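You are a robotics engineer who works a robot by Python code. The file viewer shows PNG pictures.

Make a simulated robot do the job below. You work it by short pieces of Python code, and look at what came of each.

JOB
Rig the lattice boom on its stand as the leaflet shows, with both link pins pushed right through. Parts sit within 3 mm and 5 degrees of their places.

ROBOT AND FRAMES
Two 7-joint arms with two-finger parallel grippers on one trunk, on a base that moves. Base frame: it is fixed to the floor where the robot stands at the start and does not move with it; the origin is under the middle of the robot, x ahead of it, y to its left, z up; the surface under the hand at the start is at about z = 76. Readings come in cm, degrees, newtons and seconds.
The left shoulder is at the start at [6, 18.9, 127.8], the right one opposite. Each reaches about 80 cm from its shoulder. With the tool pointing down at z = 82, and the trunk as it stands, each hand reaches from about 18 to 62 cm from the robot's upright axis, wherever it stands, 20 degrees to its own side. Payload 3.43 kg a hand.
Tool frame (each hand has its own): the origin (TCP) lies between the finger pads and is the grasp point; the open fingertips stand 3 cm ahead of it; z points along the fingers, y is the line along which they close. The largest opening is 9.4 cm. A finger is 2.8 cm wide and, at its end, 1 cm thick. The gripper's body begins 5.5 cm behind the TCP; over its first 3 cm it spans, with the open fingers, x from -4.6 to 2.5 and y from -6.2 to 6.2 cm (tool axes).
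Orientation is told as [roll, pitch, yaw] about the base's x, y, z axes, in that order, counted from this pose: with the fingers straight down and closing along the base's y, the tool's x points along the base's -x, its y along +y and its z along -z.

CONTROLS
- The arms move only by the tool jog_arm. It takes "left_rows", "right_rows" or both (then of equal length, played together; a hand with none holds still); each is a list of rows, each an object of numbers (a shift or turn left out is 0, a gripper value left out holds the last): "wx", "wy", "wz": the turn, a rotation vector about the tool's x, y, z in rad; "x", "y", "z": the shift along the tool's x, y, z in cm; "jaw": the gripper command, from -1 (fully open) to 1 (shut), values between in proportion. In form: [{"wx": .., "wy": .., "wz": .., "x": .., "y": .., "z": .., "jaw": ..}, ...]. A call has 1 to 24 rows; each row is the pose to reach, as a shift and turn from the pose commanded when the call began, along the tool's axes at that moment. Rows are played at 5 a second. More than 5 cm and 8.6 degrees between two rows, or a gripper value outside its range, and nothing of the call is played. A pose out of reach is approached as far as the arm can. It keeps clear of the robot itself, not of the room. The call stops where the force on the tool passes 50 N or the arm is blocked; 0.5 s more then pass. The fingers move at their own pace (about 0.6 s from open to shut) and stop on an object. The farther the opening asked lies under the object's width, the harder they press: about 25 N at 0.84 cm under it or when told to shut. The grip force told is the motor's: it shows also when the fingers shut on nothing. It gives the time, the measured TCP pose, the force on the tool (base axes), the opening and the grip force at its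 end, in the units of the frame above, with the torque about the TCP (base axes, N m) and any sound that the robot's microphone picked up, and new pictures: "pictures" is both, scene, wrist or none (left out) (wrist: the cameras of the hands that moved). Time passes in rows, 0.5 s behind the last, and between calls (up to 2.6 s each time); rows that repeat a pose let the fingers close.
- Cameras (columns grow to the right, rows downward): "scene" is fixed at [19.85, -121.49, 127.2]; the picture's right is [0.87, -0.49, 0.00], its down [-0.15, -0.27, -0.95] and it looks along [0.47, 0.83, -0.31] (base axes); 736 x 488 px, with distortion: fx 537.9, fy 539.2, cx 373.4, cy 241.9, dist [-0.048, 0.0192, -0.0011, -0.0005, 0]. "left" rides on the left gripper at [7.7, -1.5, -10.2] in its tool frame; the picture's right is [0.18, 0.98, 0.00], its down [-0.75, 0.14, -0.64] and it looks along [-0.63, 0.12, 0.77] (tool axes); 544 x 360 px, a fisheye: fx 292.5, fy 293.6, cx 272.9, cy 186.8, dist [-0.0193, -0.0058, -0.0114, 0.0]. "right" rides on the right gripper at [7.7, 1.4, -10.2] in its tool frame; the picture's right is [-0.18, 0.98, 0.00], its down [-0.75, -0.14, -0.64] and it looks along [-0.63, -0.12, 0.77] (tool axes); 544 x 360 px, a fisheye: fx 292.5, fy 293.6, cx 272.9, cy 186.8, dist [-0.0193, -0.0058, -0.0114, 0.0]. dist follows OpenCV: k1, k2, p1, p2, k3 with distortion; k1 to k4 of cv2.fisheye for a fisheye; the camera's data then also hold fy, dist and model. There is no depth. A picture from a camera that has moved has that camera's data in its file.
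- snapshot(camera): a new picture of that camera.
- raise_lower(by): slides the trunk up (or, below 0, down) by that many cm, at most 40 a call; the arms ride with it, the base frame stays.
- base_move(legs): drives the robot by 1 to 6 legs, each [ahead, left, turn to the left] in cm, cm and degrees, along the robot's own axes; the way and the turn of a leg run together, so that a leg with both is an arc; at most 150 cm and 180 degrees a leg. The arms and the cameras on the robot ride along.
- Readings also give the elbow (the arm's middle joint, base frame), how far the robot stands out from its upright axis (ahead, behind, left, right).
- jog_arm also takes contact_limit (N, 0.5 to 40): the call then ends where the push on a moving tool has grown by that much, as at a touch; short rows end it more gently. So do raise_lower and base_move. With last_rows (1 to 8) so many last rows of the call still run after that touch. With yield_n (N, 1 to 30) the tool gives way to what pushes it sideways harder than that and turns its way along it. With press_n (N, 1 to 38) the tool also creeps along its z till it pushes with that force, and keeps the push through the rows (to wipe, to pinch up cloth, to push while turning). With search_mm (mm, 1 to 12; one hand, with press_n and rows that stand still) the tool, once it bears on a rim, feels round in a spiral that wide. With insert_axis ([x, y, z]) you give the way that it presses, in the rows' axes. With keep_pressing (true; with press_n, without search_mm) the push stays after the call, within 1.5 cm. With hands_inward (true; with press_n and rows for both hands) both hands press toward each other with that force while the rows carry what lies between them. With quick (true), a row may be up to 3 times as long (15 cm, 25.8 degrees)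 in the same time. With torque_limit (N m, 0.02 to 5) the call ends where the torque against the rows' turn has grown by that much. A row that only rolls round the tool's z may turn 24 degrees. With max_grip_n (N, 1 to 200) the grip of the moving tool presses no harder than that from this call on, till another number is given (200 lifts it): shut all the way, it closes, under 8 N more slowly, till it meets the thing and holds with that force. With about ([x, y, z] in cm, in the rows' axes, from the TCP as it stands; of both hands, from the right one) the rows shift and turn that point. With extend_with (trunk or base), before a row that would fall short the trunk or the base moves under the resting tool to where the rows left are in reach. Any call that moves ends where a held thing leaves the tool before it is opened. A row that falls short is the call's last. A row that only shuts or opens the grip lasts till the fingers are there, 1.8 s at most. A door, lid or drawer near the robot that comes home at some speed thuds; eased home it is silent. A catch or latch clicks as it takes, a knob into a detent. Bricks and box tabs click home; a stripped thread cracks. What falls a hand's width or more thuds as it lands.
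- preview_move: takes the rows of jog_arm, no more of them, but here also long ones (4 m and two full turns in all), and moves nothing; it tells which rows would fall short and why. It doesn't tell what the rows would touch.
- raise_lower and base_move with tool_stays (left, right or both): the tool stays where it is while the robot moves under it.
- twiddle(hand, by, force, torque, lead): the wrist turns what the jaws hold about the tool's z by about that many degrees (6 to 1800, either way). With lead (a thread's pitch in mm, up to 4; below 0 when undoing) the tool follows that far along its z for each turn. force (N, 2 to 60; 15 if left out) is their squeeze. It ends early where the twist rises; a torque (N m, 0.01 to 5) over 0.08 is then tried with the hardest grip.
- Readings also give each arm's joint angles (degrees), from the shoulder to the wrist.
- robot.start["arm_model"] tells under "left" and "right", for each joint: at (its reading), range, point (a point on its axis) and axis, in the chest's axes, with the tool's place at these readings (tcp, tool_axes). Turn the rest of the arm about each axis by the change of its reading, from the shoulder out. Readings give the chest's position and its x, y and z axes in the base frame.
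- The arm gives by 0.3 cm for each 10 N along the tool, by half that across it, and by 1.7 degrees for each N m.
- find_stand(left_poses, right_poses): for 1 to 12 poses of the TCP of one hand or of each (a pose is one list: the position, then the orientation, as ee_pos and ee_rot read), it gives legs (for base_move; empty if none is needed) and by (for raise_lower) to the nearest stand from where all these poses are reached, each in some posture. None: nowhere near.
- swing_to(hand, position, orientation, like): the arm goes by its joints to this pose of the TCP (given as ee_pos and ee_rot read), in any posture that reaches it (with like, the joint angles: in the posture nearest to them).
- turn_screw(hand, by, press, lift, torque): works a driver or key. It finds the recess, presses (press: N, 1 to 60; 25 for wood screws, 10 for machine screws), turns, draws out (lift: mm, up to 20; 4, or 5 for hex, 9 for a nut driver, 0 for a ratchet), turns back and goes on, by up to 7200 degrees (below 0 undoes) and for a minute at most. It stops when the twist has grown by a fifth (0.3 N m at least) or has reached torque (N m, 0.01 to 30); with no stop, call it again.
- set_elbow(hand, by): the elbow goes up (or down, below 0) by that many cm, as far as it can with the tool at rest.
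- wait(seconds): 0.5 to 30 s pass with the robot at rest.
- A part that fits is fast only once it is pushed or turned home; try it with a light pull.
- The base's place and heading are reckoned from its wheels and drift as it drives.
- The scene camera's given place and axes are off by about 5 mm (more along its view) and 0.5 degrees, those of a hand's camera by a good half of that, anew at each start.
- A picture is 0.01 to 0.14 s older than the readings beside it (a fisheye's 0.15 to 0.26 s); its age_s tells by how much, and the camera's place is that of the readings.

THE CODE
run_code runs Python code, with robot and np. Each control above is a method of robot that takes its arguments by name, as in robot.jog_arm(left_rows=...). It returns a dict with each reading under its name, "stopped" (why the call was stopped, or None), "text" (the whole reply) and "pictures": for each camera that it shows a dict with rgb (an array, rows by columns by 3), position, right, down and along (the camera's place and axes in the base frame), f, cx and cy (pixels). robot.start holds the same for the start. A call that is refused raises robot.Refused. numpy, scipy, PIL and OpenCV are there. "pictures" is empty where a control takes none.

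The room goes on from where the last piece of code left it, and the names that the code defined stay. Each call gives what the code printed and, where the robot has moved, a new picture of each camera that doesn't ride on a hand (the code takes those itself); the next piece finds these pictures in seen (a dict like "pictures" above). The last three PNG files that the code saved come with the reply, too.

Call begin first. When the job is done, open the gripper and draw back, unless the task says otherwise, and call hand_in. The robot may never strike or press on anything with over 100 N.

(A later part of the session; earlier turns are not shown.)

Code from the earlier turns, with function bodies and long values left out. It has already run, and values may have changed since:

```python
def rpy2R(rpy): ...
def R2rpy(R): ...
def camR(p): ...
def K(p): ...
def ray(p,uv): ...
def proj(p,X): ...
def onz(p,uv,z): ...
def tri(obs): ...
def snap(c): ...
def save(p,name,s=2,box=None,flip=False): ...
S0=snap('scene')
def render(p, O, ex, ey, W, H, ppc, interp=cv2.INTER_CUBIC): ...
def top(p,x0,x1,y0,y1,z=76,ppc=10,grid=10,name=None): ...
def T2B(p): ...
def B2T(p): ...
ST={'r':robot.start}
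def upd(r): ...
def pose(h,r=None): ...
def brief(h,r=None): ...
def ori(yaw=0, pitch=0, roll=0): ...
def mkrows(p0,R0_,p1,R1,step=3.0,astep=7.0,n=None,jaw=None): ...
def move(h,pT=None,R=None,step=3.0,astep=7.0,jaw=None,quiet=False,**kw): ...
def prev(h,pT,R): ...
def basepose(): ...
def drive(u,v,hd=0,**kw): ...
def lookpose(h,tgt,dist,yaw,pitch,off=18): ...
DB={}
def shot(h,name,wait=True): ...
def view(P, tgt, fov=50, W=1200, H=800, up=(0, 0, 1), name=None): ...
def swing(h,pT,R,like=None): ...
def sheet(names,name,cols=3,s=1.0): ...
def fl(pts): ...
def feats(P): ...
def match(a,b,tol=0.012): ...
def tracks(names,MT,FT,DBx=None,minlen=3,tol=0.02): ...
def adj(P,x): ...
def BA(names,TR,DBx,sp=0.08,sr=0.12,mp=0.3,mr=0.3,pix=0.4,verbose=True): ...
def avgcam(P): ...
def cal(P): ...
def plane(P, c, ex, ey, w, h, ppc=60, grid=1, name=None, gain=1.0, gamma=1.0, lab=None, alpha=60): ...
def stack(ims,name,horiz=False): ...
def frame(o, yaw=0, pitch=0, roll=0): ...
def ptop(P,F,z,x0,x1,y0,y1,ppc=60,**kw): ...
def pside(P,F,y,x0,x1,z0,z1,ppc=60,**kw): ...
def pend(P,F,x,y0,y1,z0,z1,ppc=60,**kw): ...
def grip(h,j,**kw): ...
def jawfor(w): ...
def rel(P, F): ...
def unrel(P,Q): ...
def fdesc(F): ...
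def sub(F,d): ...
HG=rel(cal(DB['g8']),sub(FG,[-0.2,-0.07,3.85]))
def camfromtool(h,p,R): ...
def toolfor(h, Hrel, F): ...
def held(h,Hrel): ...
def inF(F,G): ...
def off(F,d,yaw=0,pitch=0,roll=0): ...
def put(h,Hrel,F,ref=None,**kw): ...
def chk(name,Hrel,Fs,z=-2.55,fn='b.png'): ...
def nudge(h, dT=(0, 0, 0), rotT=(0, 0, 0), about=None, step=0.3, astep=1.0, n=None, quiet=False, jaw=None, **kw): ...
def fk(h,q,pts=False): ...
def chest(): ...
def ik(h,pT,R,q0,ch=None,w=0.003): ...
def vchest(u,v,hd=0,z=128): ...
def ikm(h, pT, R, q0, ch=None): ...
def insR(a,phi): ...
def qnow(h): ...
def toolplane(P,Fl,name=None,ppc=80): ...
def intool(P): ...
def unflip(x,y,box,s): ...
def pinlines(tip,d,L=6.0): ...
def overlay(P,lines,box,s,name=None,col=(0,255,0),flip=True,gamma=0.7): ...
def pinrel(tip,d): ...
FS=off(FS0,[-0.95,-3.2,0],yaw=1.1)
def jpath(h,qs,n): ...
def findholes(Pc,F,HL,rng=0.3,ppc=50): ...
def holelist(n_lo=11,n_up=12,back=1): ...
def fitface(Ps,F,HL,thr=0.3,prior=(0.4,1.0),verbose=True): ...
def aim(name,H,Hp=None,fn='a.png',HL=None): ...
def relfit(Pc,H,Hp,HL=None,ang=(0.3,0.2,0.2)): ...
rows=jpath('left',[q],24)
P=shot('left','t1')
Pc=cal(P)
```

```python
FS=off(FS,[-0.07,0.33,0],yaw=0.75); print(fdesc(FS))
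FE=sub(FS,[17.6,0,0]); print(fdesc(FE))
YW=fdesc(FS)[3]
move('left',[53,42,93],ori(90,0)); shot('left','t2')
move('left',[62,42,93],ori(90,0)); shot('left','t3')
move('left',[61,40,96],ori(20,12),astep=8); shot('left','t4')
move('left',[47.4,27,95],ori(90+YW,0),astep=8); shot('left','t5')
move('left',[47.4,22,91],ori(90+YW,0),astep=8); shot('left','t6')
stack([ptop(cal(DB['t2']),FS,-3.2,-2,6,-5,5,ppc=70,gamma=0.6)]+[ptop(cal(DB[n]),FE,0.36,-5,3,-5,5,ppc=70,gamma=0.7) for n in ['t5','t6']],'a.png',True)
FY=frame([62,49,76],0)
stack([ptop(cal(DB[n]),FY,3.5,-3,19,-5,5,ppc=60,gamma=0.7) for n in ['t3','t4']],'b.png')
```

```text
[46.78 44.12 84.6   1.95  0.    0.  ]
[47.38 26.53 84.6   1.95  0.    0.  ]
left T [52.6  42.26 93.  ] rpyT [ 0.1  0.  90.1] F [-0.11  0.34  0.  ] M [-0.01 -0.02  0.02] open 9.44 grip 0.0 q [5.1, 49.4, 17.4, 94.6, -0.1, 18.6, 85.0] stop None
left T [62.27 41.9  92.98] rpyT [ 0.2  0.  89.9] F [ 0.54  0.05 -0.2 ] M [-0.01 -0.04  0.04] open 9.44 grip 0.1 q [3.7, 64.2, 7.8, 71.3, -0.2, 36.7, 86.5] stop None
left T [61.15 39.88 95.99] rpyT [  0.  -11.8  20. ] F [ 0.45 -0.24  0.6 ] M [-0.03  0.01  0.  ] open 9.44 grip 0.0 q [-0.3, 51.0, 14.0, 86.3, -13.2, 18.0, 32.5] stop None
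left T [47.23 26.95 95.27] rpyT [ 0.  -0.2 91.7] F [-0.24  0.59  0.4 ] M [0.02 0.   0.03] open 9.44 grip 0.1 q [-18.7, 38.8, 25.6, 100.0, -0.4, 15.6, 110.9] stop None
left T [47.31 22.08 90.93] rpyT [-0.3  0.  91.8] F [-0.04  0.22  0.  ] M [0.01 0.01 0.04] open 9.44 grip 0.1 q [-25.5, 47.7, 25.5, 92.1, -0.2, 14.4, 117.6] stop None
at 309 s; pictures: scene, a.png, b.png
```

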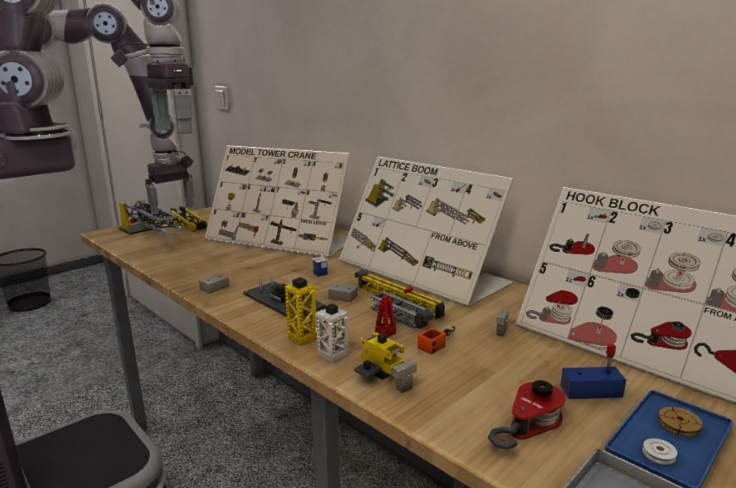

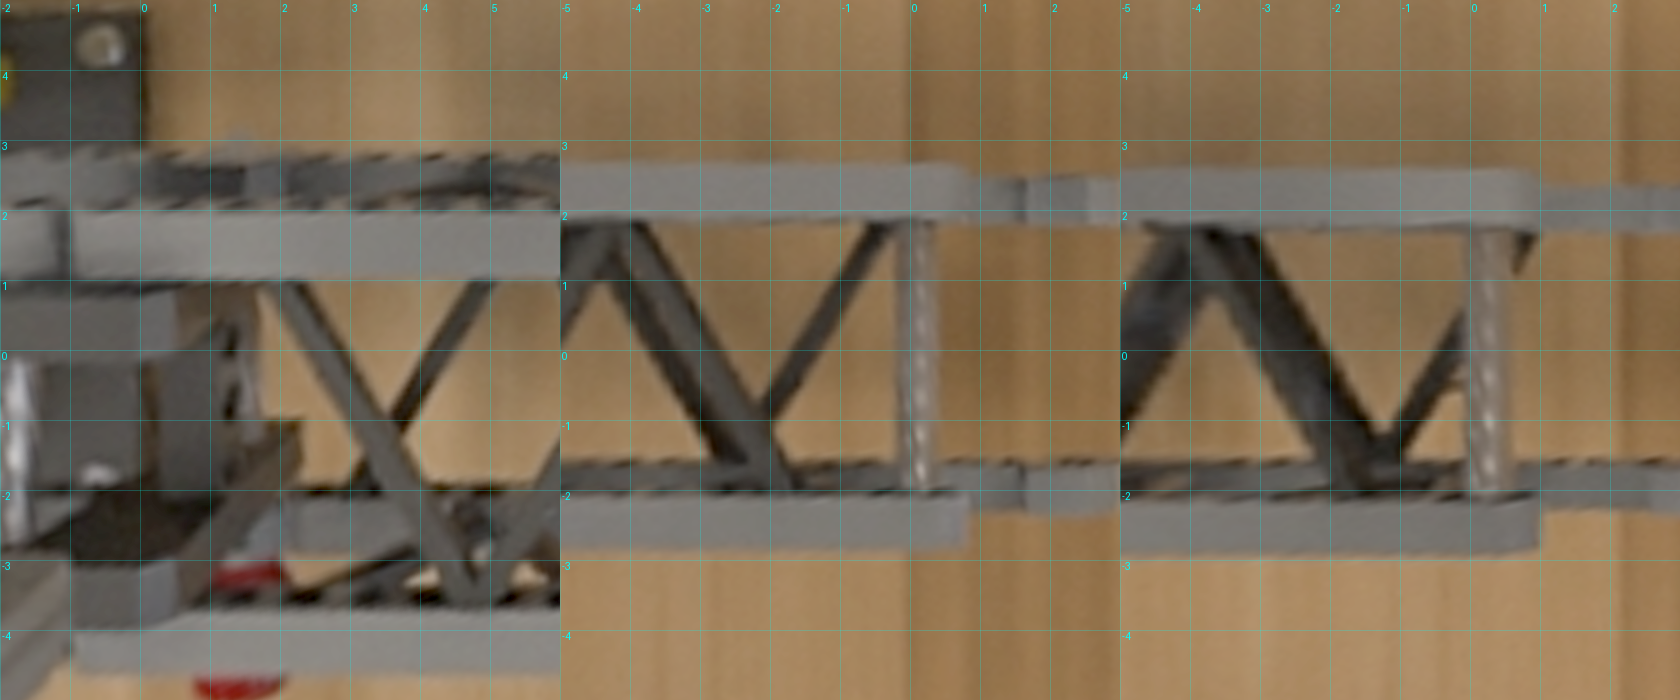

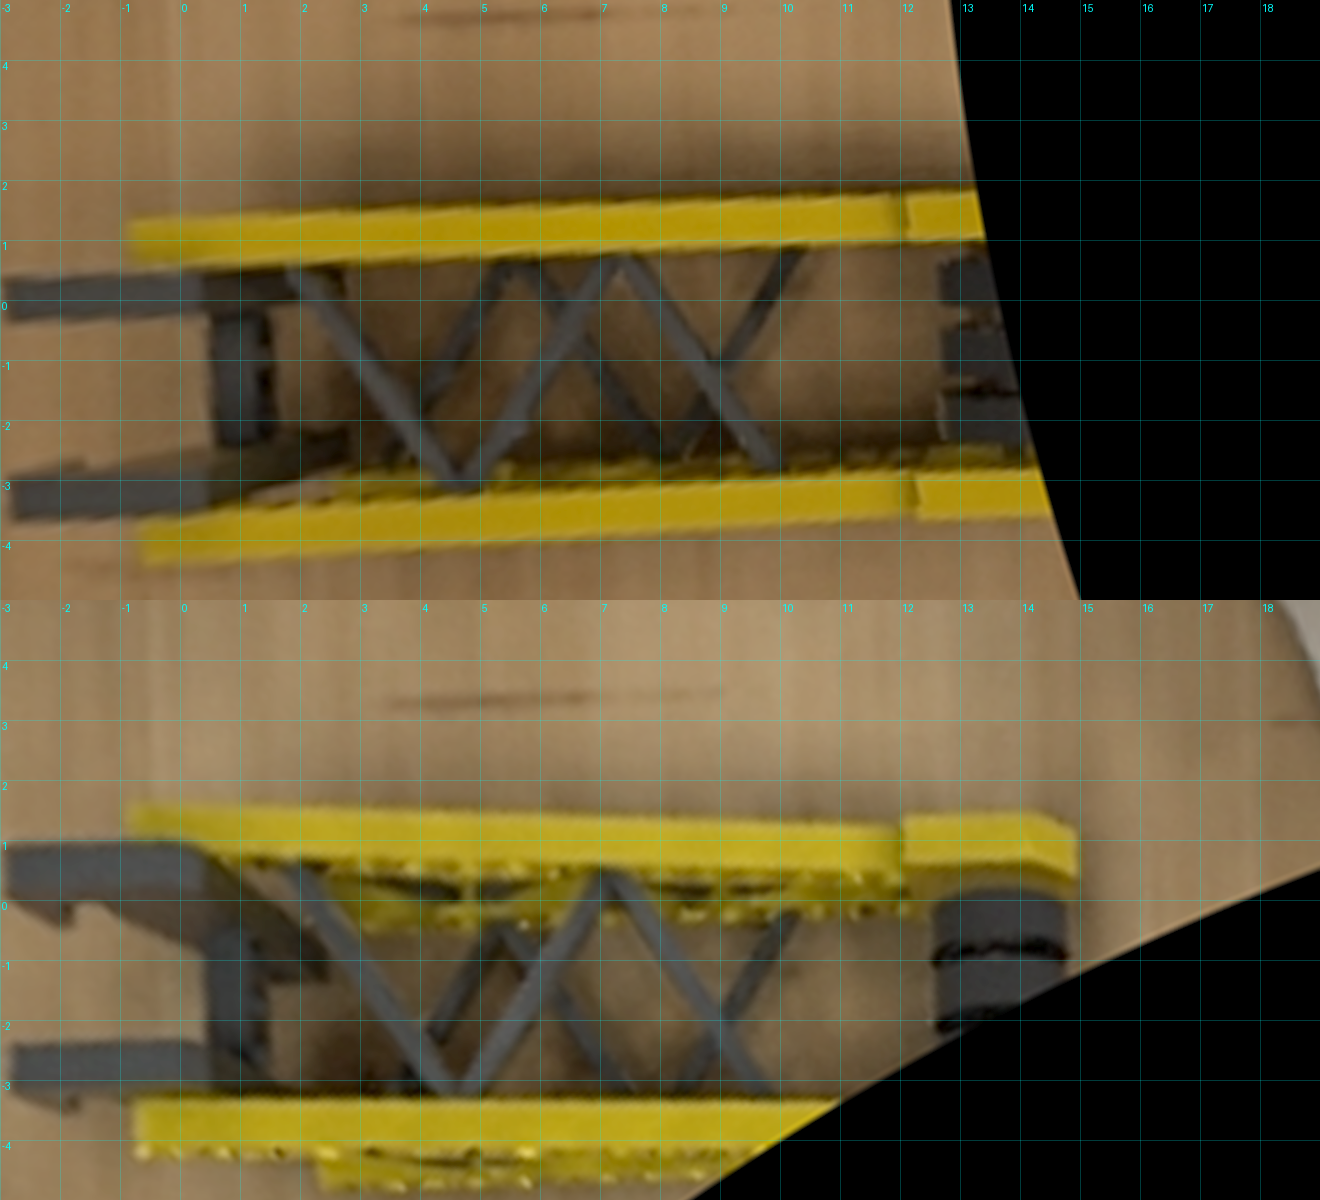

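```python
move('left',[50,36,98],ori(45,10),astep=8)
pt,R=lookpose('left',[60.7,44,78.5],24,30,32); print(pt); prev('left',pt,R)
move('left',pt,R,astep=8); shot('left','t7')
FY=frame([60.6,50.3,76],2.1)
stack([ptop(cal(DB[n]),FY,4.85,-2,5,-3.5,3.5,ppc=75,gamma=0.7,grid=0.5,alpha=40) for n in ['t3','t4','t7']],'a.png',True)
stack([pside(cal(DB[n]),FY,-2.8,-2,18,-1,6,ppc=70,gamma=0.7) for n in ['t7','t4']],'b.png')
```

```text
left T [49.98 35.97 97.95] rpyT [ 0.1 -9.6 45.1] F [-0.78 -0.19 -0.1 ] M [ 0.02 -0.05 -0.01] open 9.44 grip 0.1 q [-8.1, 32.9, 26.3, 104.3, -36.7, 13.0, 89.0] stop None
[55.11 40.84 89.33]
every row is in reach
left T [55.45 41.22 89.11] rpyT [ -0.  -31.9  30. ] F [ 0.31 -0.72  1.7 ] M [0.02 0.01 0.01] open 9.44 grip 0.0 q [-4.9, 23.8, 87.3, 46.8, -105.5, 18.4, 137.0] stop None
at 314 s; pictures: scene, a.png, b.png
```

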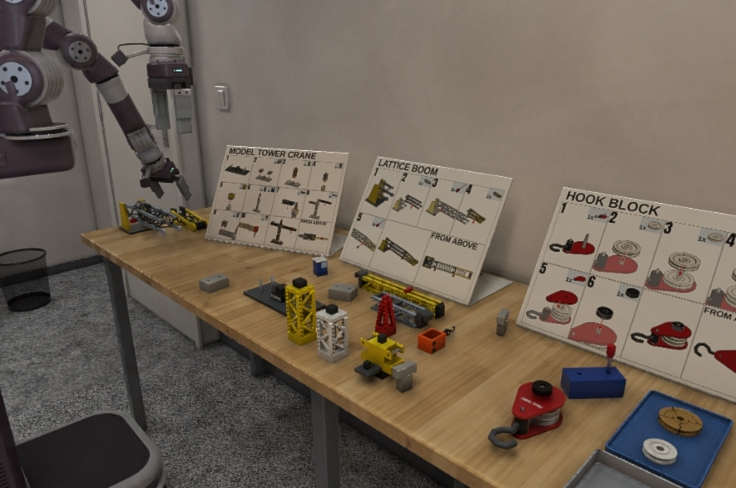

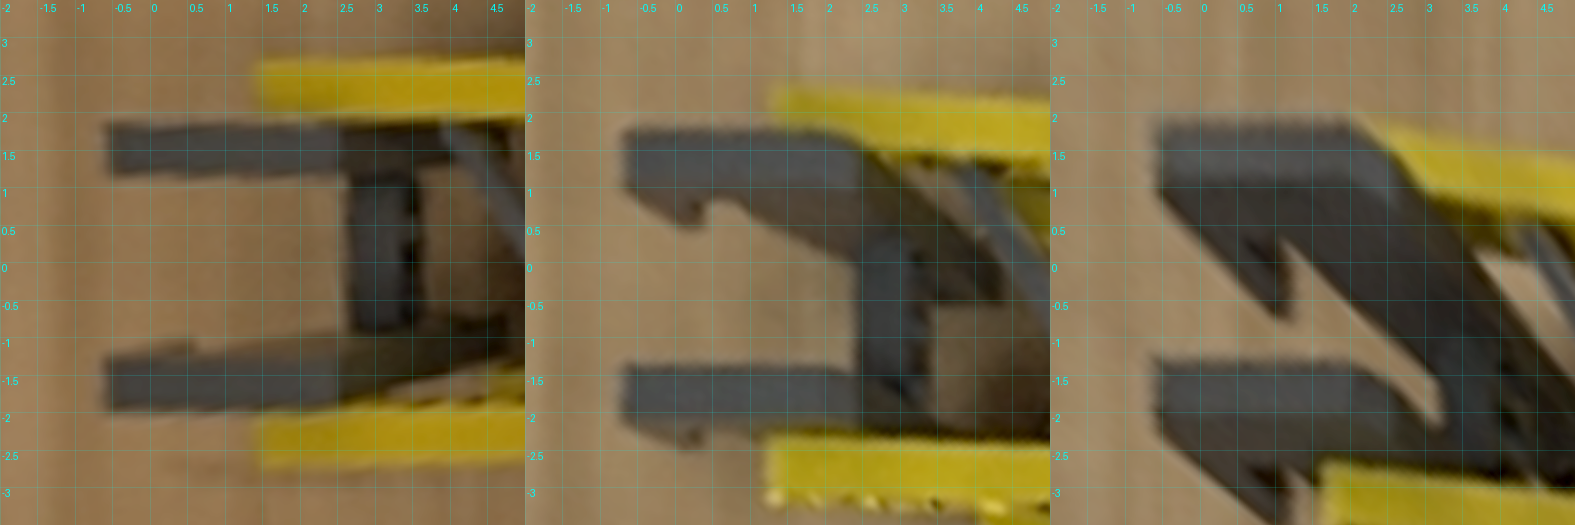

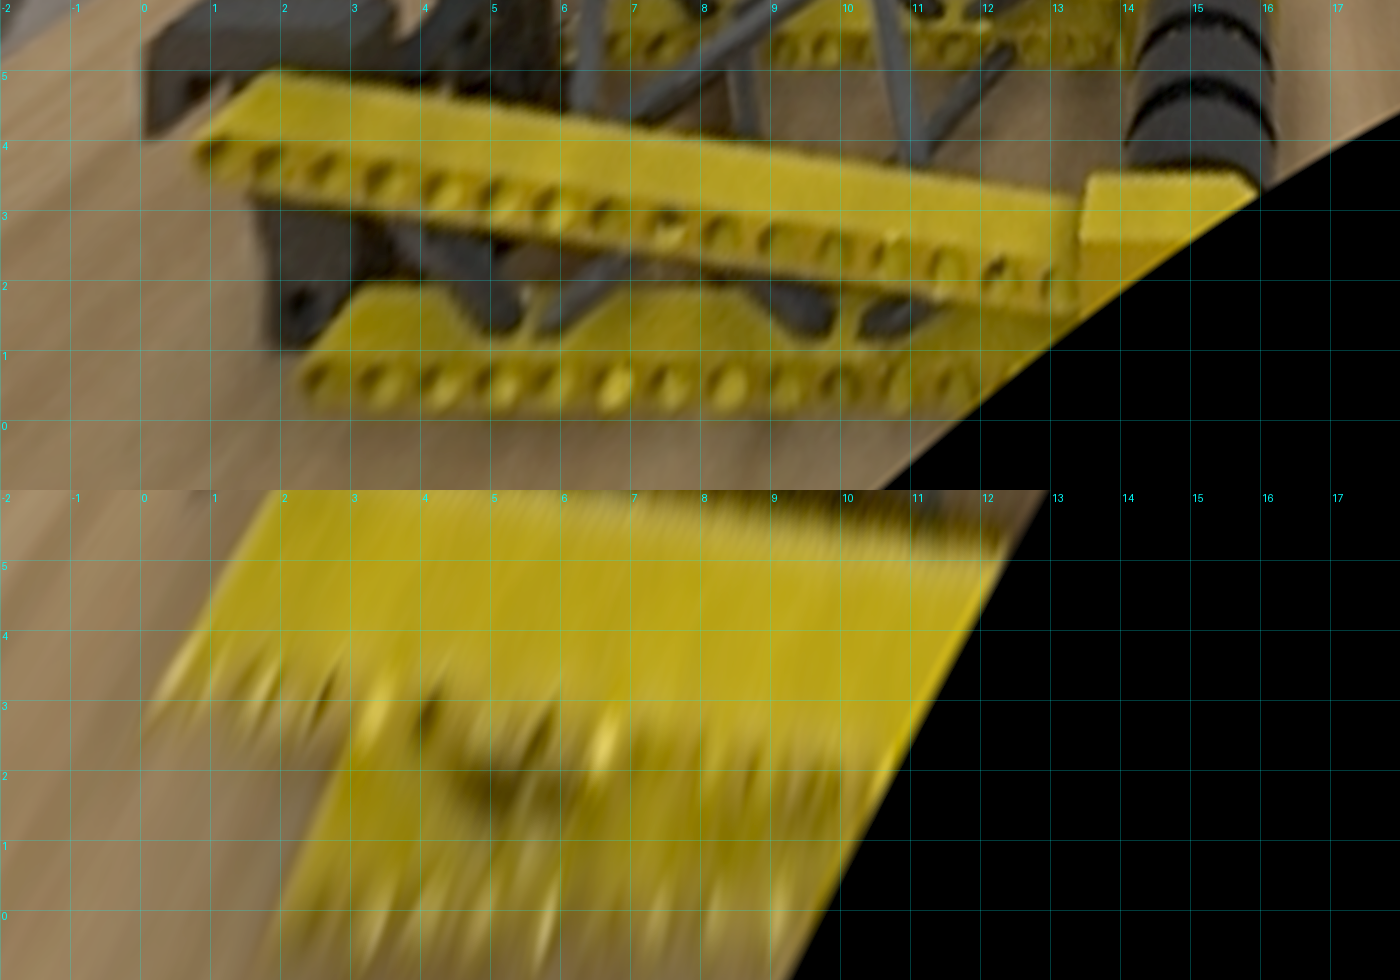

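```python
FY=frame([60.56,50.3,76],1.75)
gy=FY[0]+FY[1]@np.array([6.5,0,3.45]); print(gy)
move('left',[55,41,97],ori(45,20),astep=8)
q,e,m=ikm('left',[gy[0],gy[1],94],ori(91.75,0),np.array([5,60,10,75,0,35,85.])); print(q)
swing('left',[gy[0],gy[1],94],ori(91.75,0),[float(x) for x in q])
move('left',[gy[0],gy[1],86],ori(91.75,0),step=2,jaw=jawfor(7.8),contact_limit=5)
P=shot('left','y1'); Pc=cal(P); print(B2T(Pc['tcpavg'])-gy)
stack([ptop(Pc,FY,4.85,-2,5,-3.5,3.5,ppc=75,gamma=0.7,grid=0.5,alpha=40),ptop(Pc,off(FY,[0.9,0,4.2],pitch=8.2),0,-1,13,-3.5,3.5,ppc=75,gamma=0.7,grid=1,alpha=60)],'a.png',True)
```

```text
[60.76 43.8  79.45]
left T [54.87 40.57 97.17] rpyT [ -0.3 -20.7  45.2] F [ 0.04 -0.22 -0.3 ] M [0.   0.01 0.06] open 9.44 grip 0.1 q [-4.7, 28.1, 44.9, 85.0, -62.9, 17.4, 109.8] stop None
[ 6.4  61.88  7.41 75.9   0.18 34.82 85.23]
left T [60.7  43.79 93.98] rpyT [-0.  -0.1 91.6] F [-0.02  0.63  0.6 ] M [ 0.02  0.   -0.03] open 9.44 grip 0.0 q [6.1, 58.5, 13.8, 72.3, -0.1, 35.4, 85.5] stop None
left T [60.82 43.83 85.85] rpyT [ 0.2  0.  91.9] F [-0.8 -0.6 -0.5] M [-0.02 -0.   -0.02] open 7.8 grip 0.1 q [6.2, 71.6, 13.9, 62.7, -0.2, 31.9, 86.0] stop None
[ 0.08 -0.    6.4 ]
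at 321 s; pictures: scene, a.png
```

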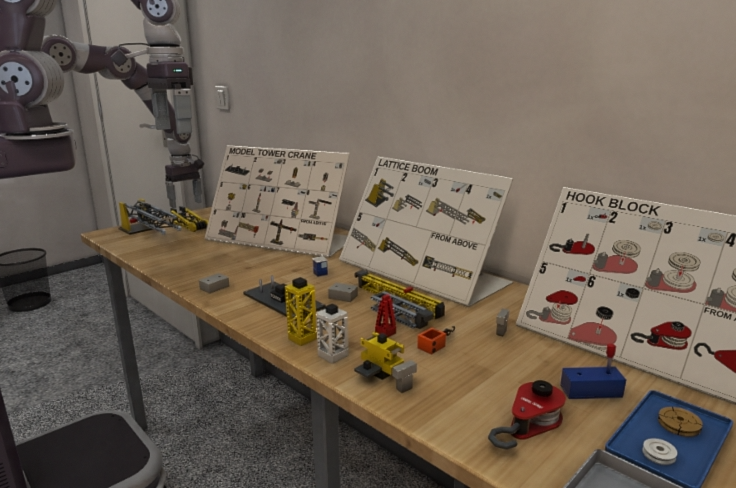

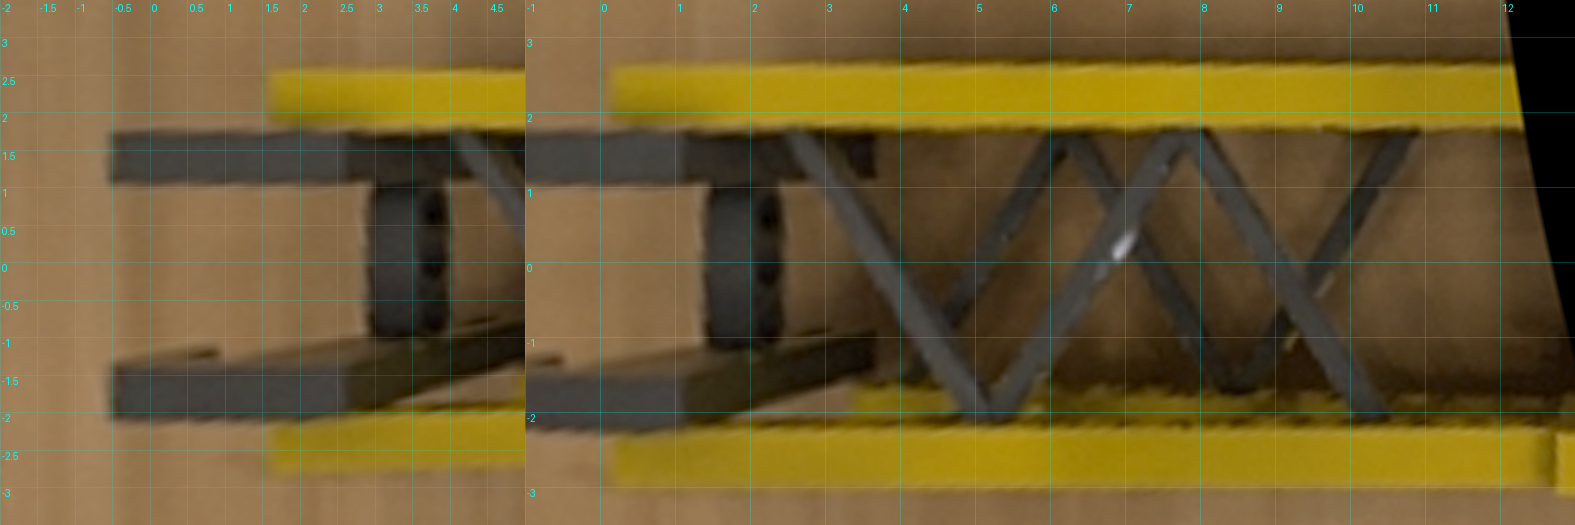

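```python
FY=off(FY,[0.08,-0.16,0],yaw=0.1)
gy=FY[0]+FY[1]@np.array([6.5,0,3.45])
move('left',gy,ori(91.85,0),step=1.2,contact_limit=5)
grip('left',jawfor(6.6)); P=shot('left','y2'); print(B2T(cal(P)['tcpavg'])-gy)
grip('left',1,max_grip_n=25); P=shot('left','y3'); brief('left')
stack([ptop(cal(DB[n]),off(FY,[0.9,0,4.2],pitch=8.2),0,1,12,-5,5,ppc=65,gamma=0.6) for n in ['y2','y3']],'a.png',True)
```

```text
left T [60.52 43.79 79.84] rpyT [ 0.   0.3 92. ] F [0.42 1.44 0.1 ] M [ 0.02 -0.03  0.02] open 7.8 grip 0.3 q [6.3, 82.8, 12.6, 54.0, 0.5, 30.6, 85.3] stop None
left T [60.57 43.72 79.65] rpyT [ 0.1  0.2 92. ] F [ 0.23 -0.28  0.8 ] M [0. 0. 0.] open 6.61 grip 0.1 q [6.2, 83.1, 12.4, 53.6, 0.5, 30.8, 85.4] stop None
[0.   0.01 0.19]
left T [60.53 43.71 79.65] rpyT [-0.1 -0.1 91.9] F [-0.26  0.18  0.  ] M [-0.01  0.01  0.01] open 5.93 grip 25.1 q [6.1, 82.8, 12.7, 54.0, 0.0, 30.2, 85.9] stop None
left T [60.52 43.71 79.65] rpyT [-0.1 -0.1 91.9] F [ 0.29 -0.08  0.7 ] M [-0.02 -0.03  0.02] open 5.93 grip 24.6 q [6.1, 82.8, 12.7, 54.0, 0.0, 30.2, 85.9] stop None
at 327 s; pictures: scene, a.png
```

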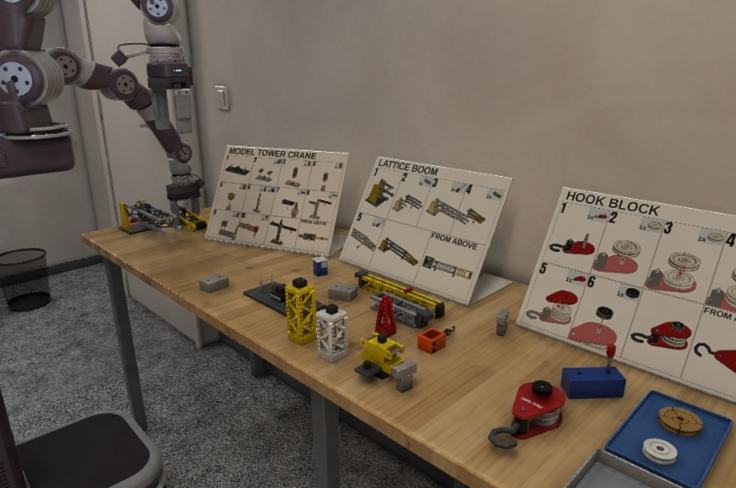

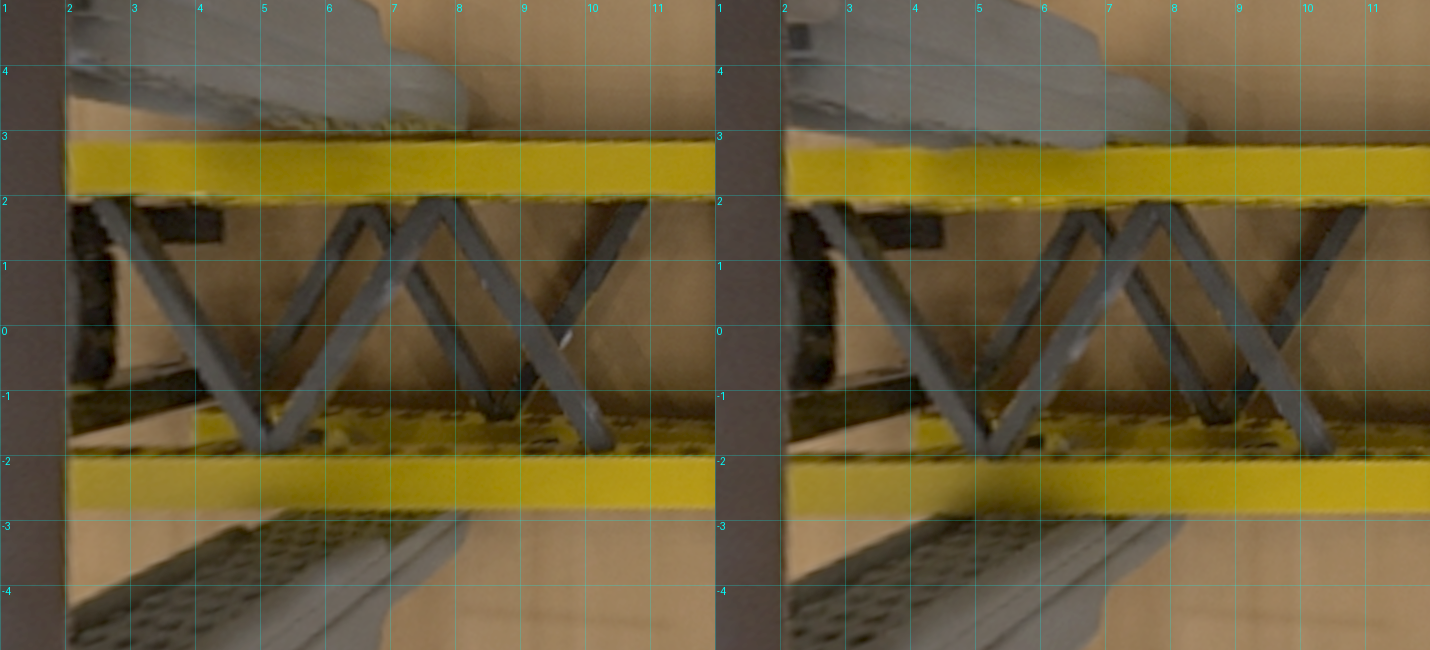

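```python
HY=rel(cal(DB['y3']),off(FY,[0,-0.1,3.85],yaw=0.25))
move('left',[gy[0],gy[1],82],ori(91.85,0),step=1.0)
move('left',[gy[0],gy[1],94],ori(91.85,0),step=2.5)
P=shot('left','y4'); brief('left'); Pc=cal(P); P9=cal(DB['g9'])
ims=[ptop(P9,unrel(P9,HG),-3.85,-1.5,5,-3.2,3.2,ppc=80,gamma=0.6,grid=0.5,alpha=50),ptop(Pc,unrel(Pc,HY),-3.85,-1.5,5,-3.2,3.2,ppc=80,gamma=0.6,grid=0.5,alpha=50),ptop(cal(DB['y3']),unrel(cal(DB['y3']),HY),-3.85,-1.5,5,-3.2,3.2,ppc=80,gamma=0.6,grid=0.5,alpha=50)]
stack(ims,'a.png',True); print(fdesc(unrel(Pc,HY)))
```

```text
left T [60.81 43.67 81.97] rpyT [-0.1 -0.2 91.9] F [-0.66 -0.85 -0.3 ] M [ 0.02  0.03 -0.03] open 5.93 grip 24.7 q [6.0, 78.2, 13.6, 57.5, -0.1, 30.4, 86.1] stop None
left T [60.72 43.84 94.04] rpyT [ 0.3  0.2 92. ] F [ 0.05 -0.54 -0.4 ] M [ 0.01 -0.    0.  ] open 5.93 grip 25.0 q [6.5, 60.5, 9.3, 75.4, 0.4, 35.0, 85.2] stop None
left T [60.75 43.85 94.01] rpyT [ 0.2  0.2 92. ] F [-0.66 -0.12 -0.8 ] M [-0.02 -0.04  0.01] open 5.93 grip 25.0 q [6.5, 60.5, 9.3, 75.4, 0.4, 34.9, 85.2] stop None
[60.43 50.48 94.17  2.1  -0.32 -0.31]
at 330 s; pictures: scene, a.png
```

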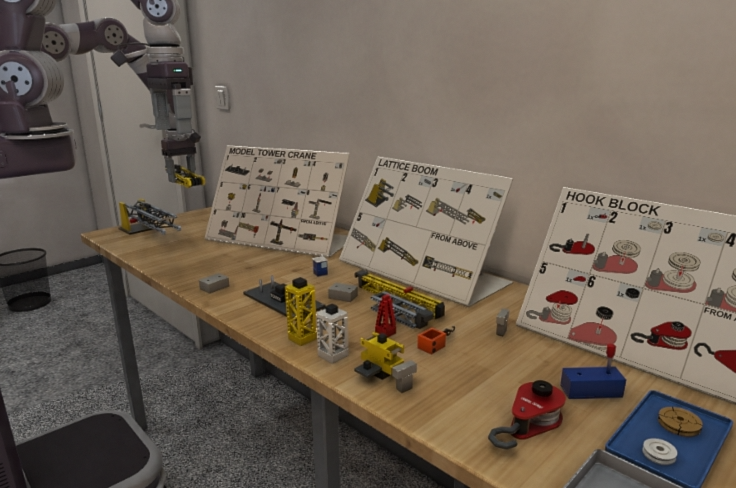

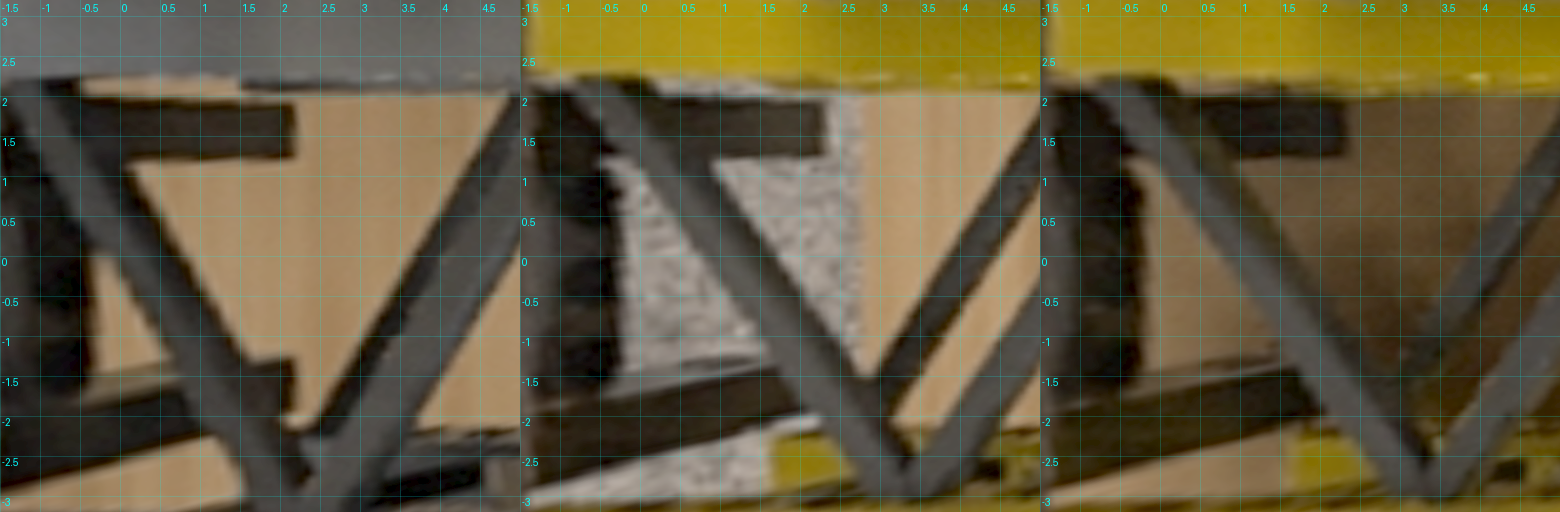

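```python
HY=(HY[0]+HY[1]@np.array([0.1,0.03,0]),HY[1])
FE=off(FE,[-0.05,-0.11,-0.12],pitch=0.3)
move('left',[48,34,96],ori(92,0),step=2.5)
put('left',HY,off(FE,[0.3,0,10]),FE,step=2.5)
put('left',HY,off(FE,[0.3,0,6.0]),FE,step=1.5,contact_limit=4)
P=shot('left','z1'); Pc=cal(P); print(inF(FE,unrel(Pc,HY)))
stack([ptop(Pc,FE,0.0,-3,6,-4,4,ppc=80,gamma=0.6,grid=0.5,alpha=40),ptop(Pc,FE,-2.55,-5,4,-4,4,ppc=80,gamma=0.6,grid=0.5,alpha=40)],'b.png',True)
```

```text
left T [47.7  34.11 95.86] rpyT [ 0.   0.2 92. ] F [0.7  0.63 0.4 ] M [ 0.04 -0.04  0.  ] open 5.93 grip 25.3 q [-7.3, 38.8, 22.1, 105.4, 1.0, 13.7, 98.3] stop None
left T [47.54 19.76 94.19] rpyT [-0.1 -0.4 91.9] F [0.11 0.38 0.6 ] M [0.02 0.   0.01] open 5.93 grip 24.9 q [-28.6, 46.1, 19.6, 95.1, -0.8, 19.2, 121.3] stop None
   held [ 0.33  0.04  9.98  0.08  0.01 -0.02]
left T [47.46 19.85 90.33] rpyT [-0.1 -0.4 91.8] F [-0.34 -0.11  0.  ] M [-0.03 -0.03 -0.01] open 5.93 grip 25.0 q [-28.7, 51.9, 21.1, 91.5, -1.1, 15.6, 121.6] stop None
   held [ 0.26 -0.02  6.12 -0.02  0.01 -0.02]
[ 0.29 -0.09  6.1  -0.02  0.03  0.  ]
at 336 s; pictures: scene, b.png
```

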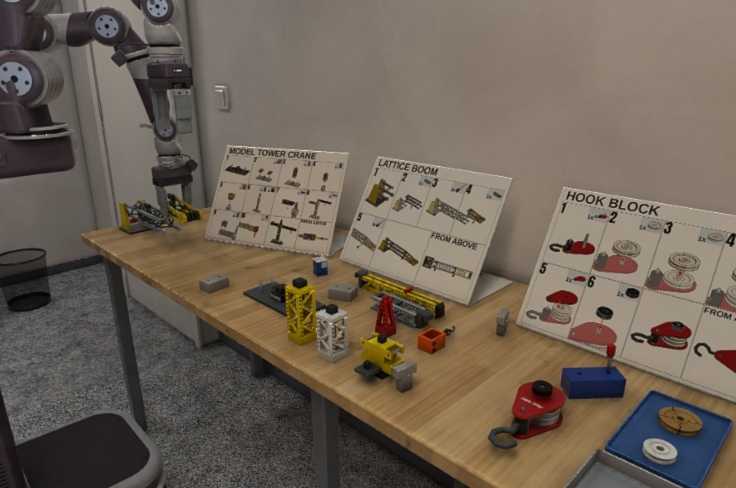

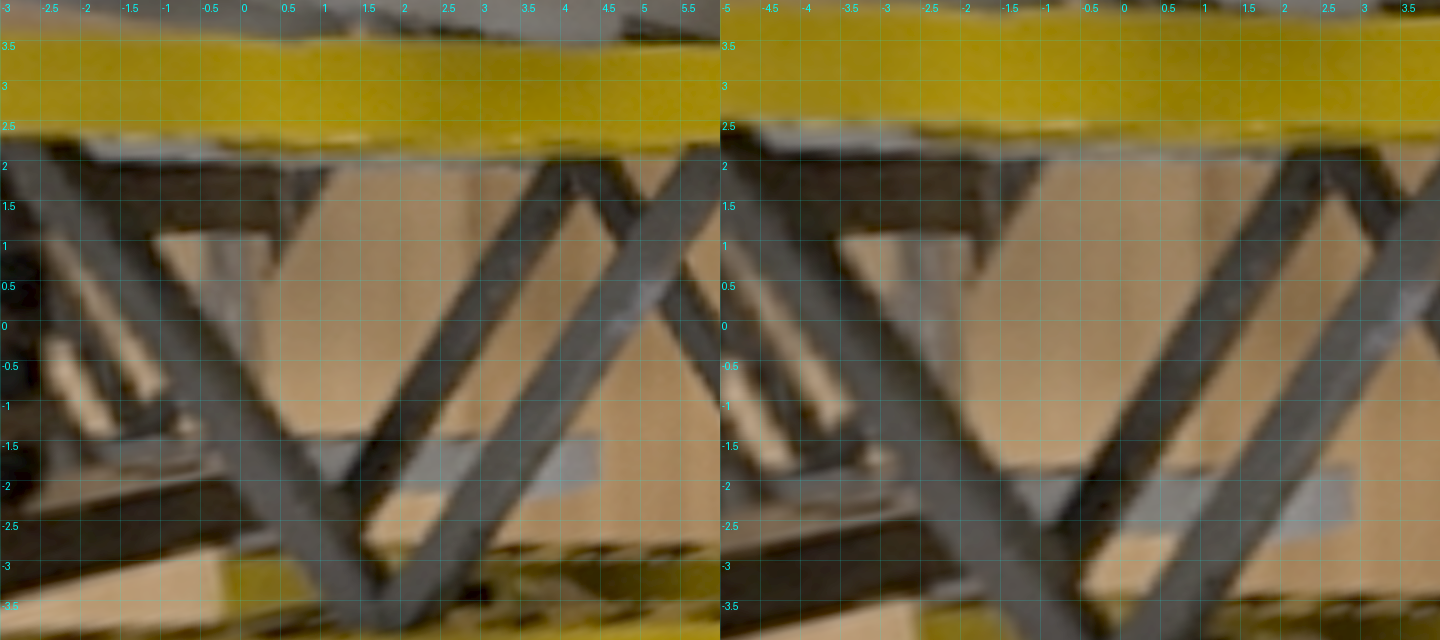

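```python
FE=off(FE,[-0.14,0.03,0])
put('left',HY,off(FE,[0.08,0.03,2.1],pitch=-2.5),FE,step=0.7,contact_limit=3)
Pc=chk('z2',HY,FE)
```

```text
left T [47.43 20.12 86.63] rpyT [-0.3  2.  91.5] F [-0.6  0.8 -1.1] M [ 0.   -0.03 -0.01] open 5.93 grip 24.9 q [-27.3, 57.2, 22.7, 87.5, 8.2, 11.4, 111.0] stop None
   held [ 0.14 -0.05  2.15 -0.32 -2.39  0.17]
held in ref [ 0.21 -0.03  2.09 -0.25 -2.37  0.16]
left T [47.42 20.11 86.64] rpyT [-0.3  2.  91.5] F [-0.08  0.44 -0.9 ] M [-0.01 -0.01  0.  ] open 5.93 grip 24.7 q [-27.3, 57.2, 22.7, 87.5, 8.2, 11.4, 111.0] stop None
at 338 s; pictures: scene, b.png
```

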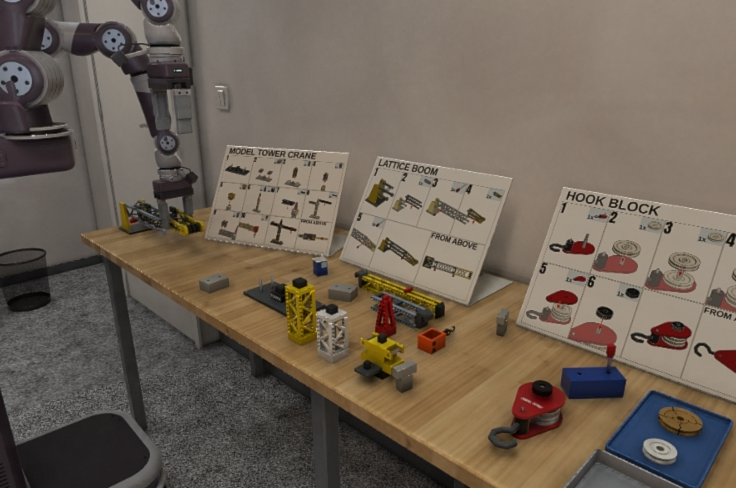

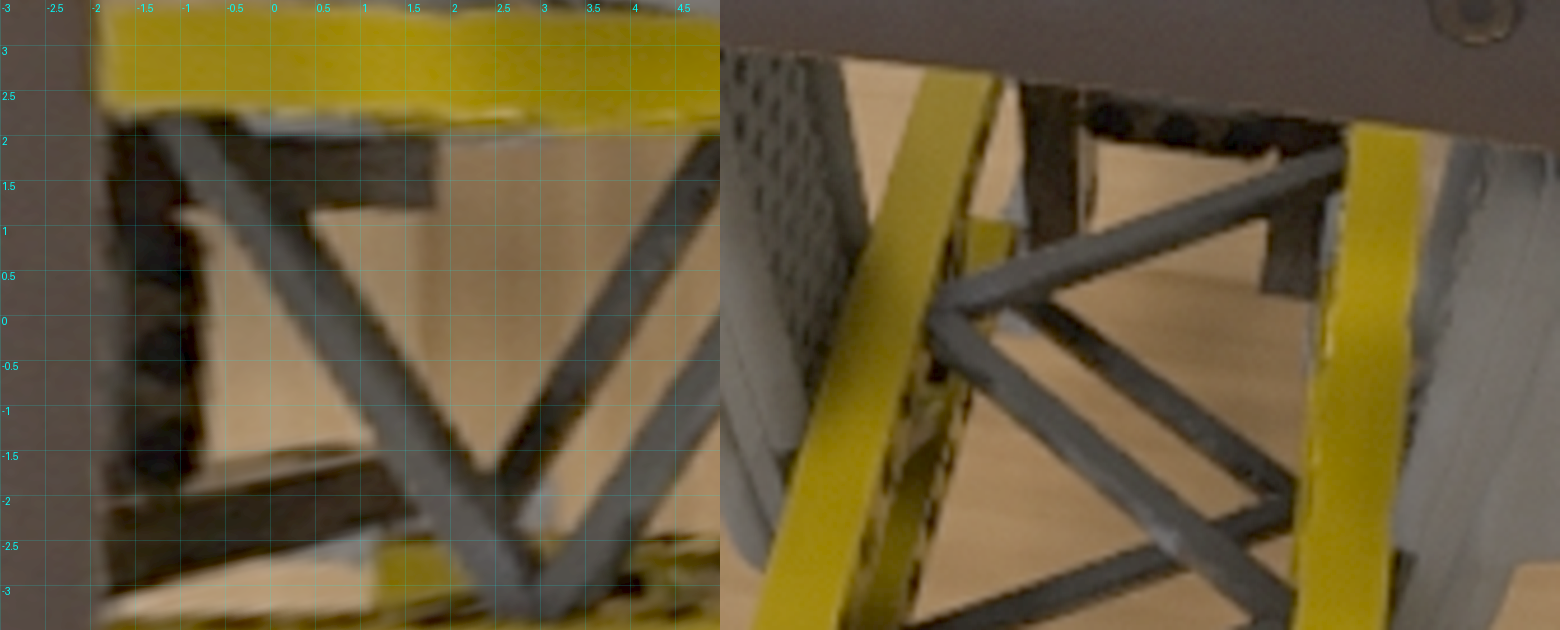

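```python
nudge('left',FE[1]@np.array([-0.1,-0.05,-0.65]),step=0.15,contact_limit=3); print(inF(FE,held('left',HY)))
Pc=chk('z3',HY,FE,fn='a.png')
r=nudge('left',FE[1]@np.array([0,0,-0.75]),step=0.1,contact_limit=2.5); print(inF(FE,held('left',HY)))
Pc=chk('z4',HY,FE)
```

```text
left T [47.44 20.24 85.87] rpyT [-0.3  2.  91.5] F [ 0.08 -0.44 -0.2 ] M [ 0.02  0.03 -0.02] open 5.93 grip 24.9 q [-27.1, 58.2, 23.0, 86.8, 8.5, 10.9, 110.4] stop None
[ 0.03 -0.03  1.39 -0.32 -2.39  0.17]
held in ref [ 0.08 -0.06  1.4  -0.24 -2.34  0.15]
left T [47.44 20.24 85.87] rpyT [-0.3  2.  91.5] F [ 0.49 -0.46 -1.3 ] M [ 0.05 -0.   -0.05] open 5.93 grip 25.2 q [-27.1, 58.2, 23.0, 86.8, 8.5, 10.9, 110.4] stop None
left T [47.48 20.16 85.13] rpyT [-0.3  2.  91.5] F [ 0.19 -0.06 -1.1 ] M [ 0.01 -0.01  0.04] open 5.93 grip 24.8 q [-27.1, 59.5, 23.1, 85.7, 8.8, 10.5, 110.1] stop None
[ 0.11  0.01  0.65 -0.32 -2.39  0.17]
held in ref [ 0.17  0.05  0.76 -0.27 -2.38  0.16]
left T [47.62 20.09 85.23] rpyT [-0.3  2.  91.5] F [0.4 0.3 0.1] M [ 0.02  0.   -0.03] open 5.93 grip 25.1 q [-27.1, 59.4, 23.0, 85.9, 8.8, 10.6, 110.2] stop None
at 343 s; pictures: scene, a.png, b.png
```

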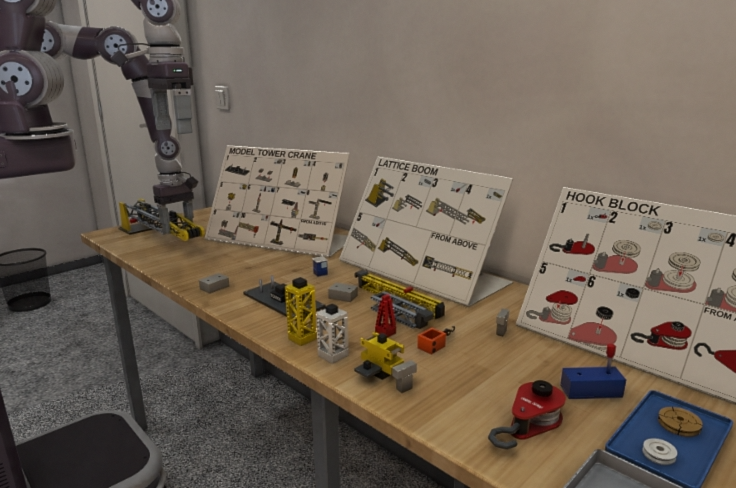

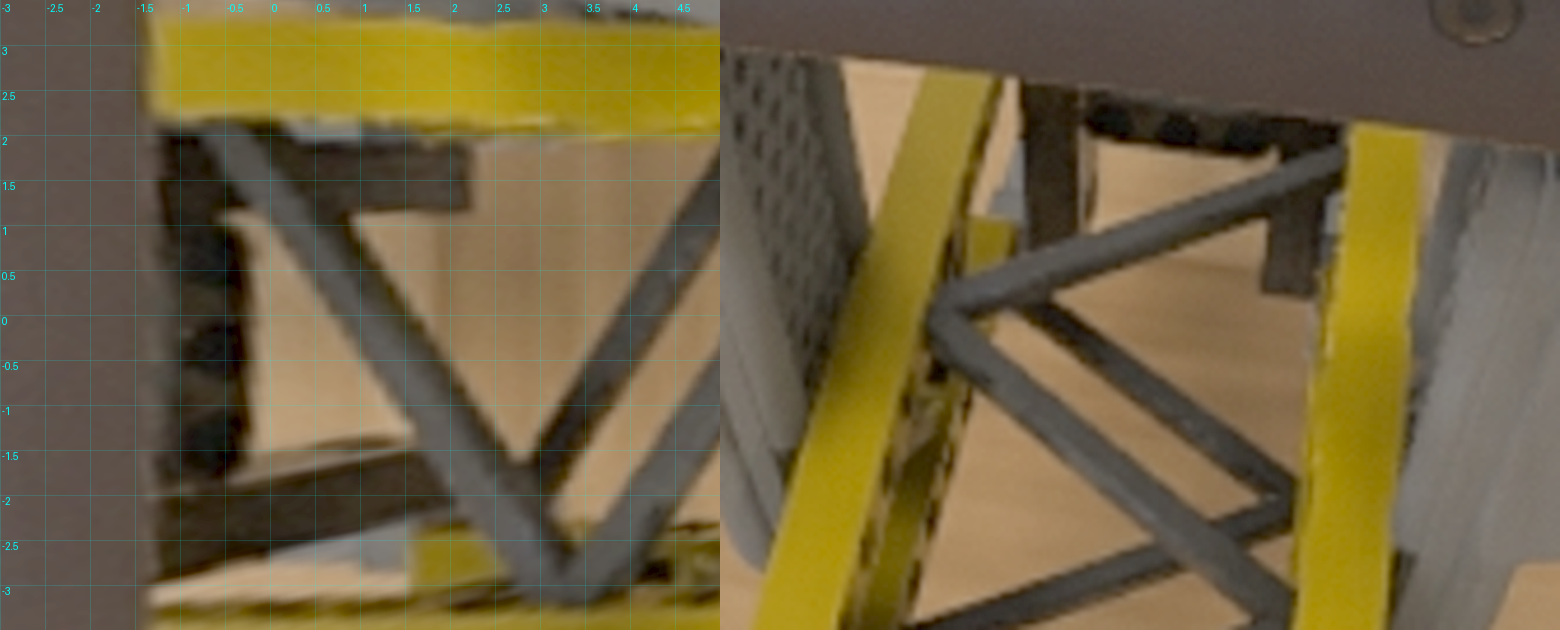

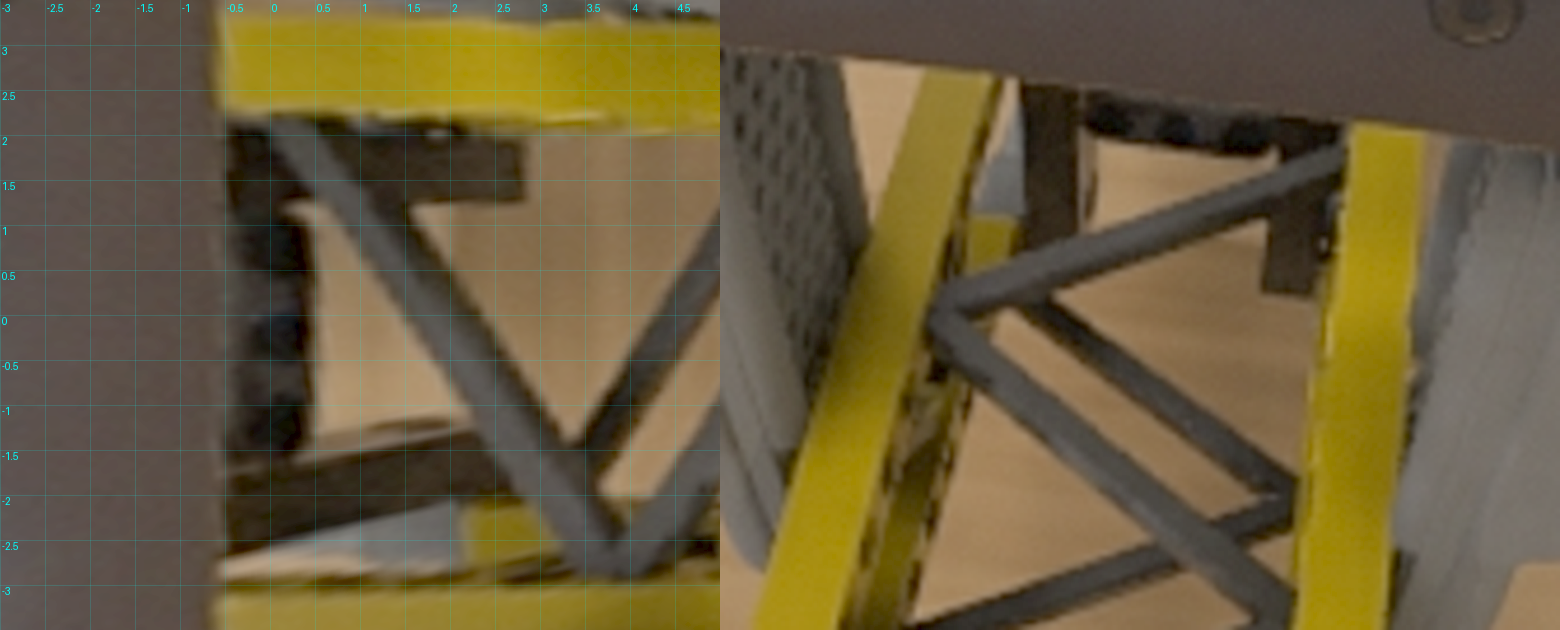

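```python
r=nudge('left',FE[1]@np.array([-0.07,0,-1.0]),step=0.08,contact_limit=2.5); print(inF(FE,held('left',HY)))
Pc=chk('z5',HY,FE)
```

```text
left T [47.54 20.17 84.13] rpyT [-0.3  1.9 91.7] F [-0.87 -1.2   0.8 ] M [ 0.02 -0.03  0.01] open 5.91 grip 25.2 q [-27.1, 61.1, 23.1, 84.5, 8.8, 10.1, 110.1] stop None
[ 0.11  0.05 -0.34 -0.12 -2.29  0.17]
held in ref [ 0.08  0.03 -0.28 -0.2  -2.35  0.13]
left T [47.53 20.17 84.13] rpyT [-0.2  1.9 91.6] F [-0.76 -0.09 -0.3 ] M [ 0.07 -0.   -0.03] open 5.91 grip 25.4 q [-27.1, 61.1, 23.1, 84.5, 8.9, 10.1, 110.0] stop None
at 347 s; pictures: scene, b.png
```

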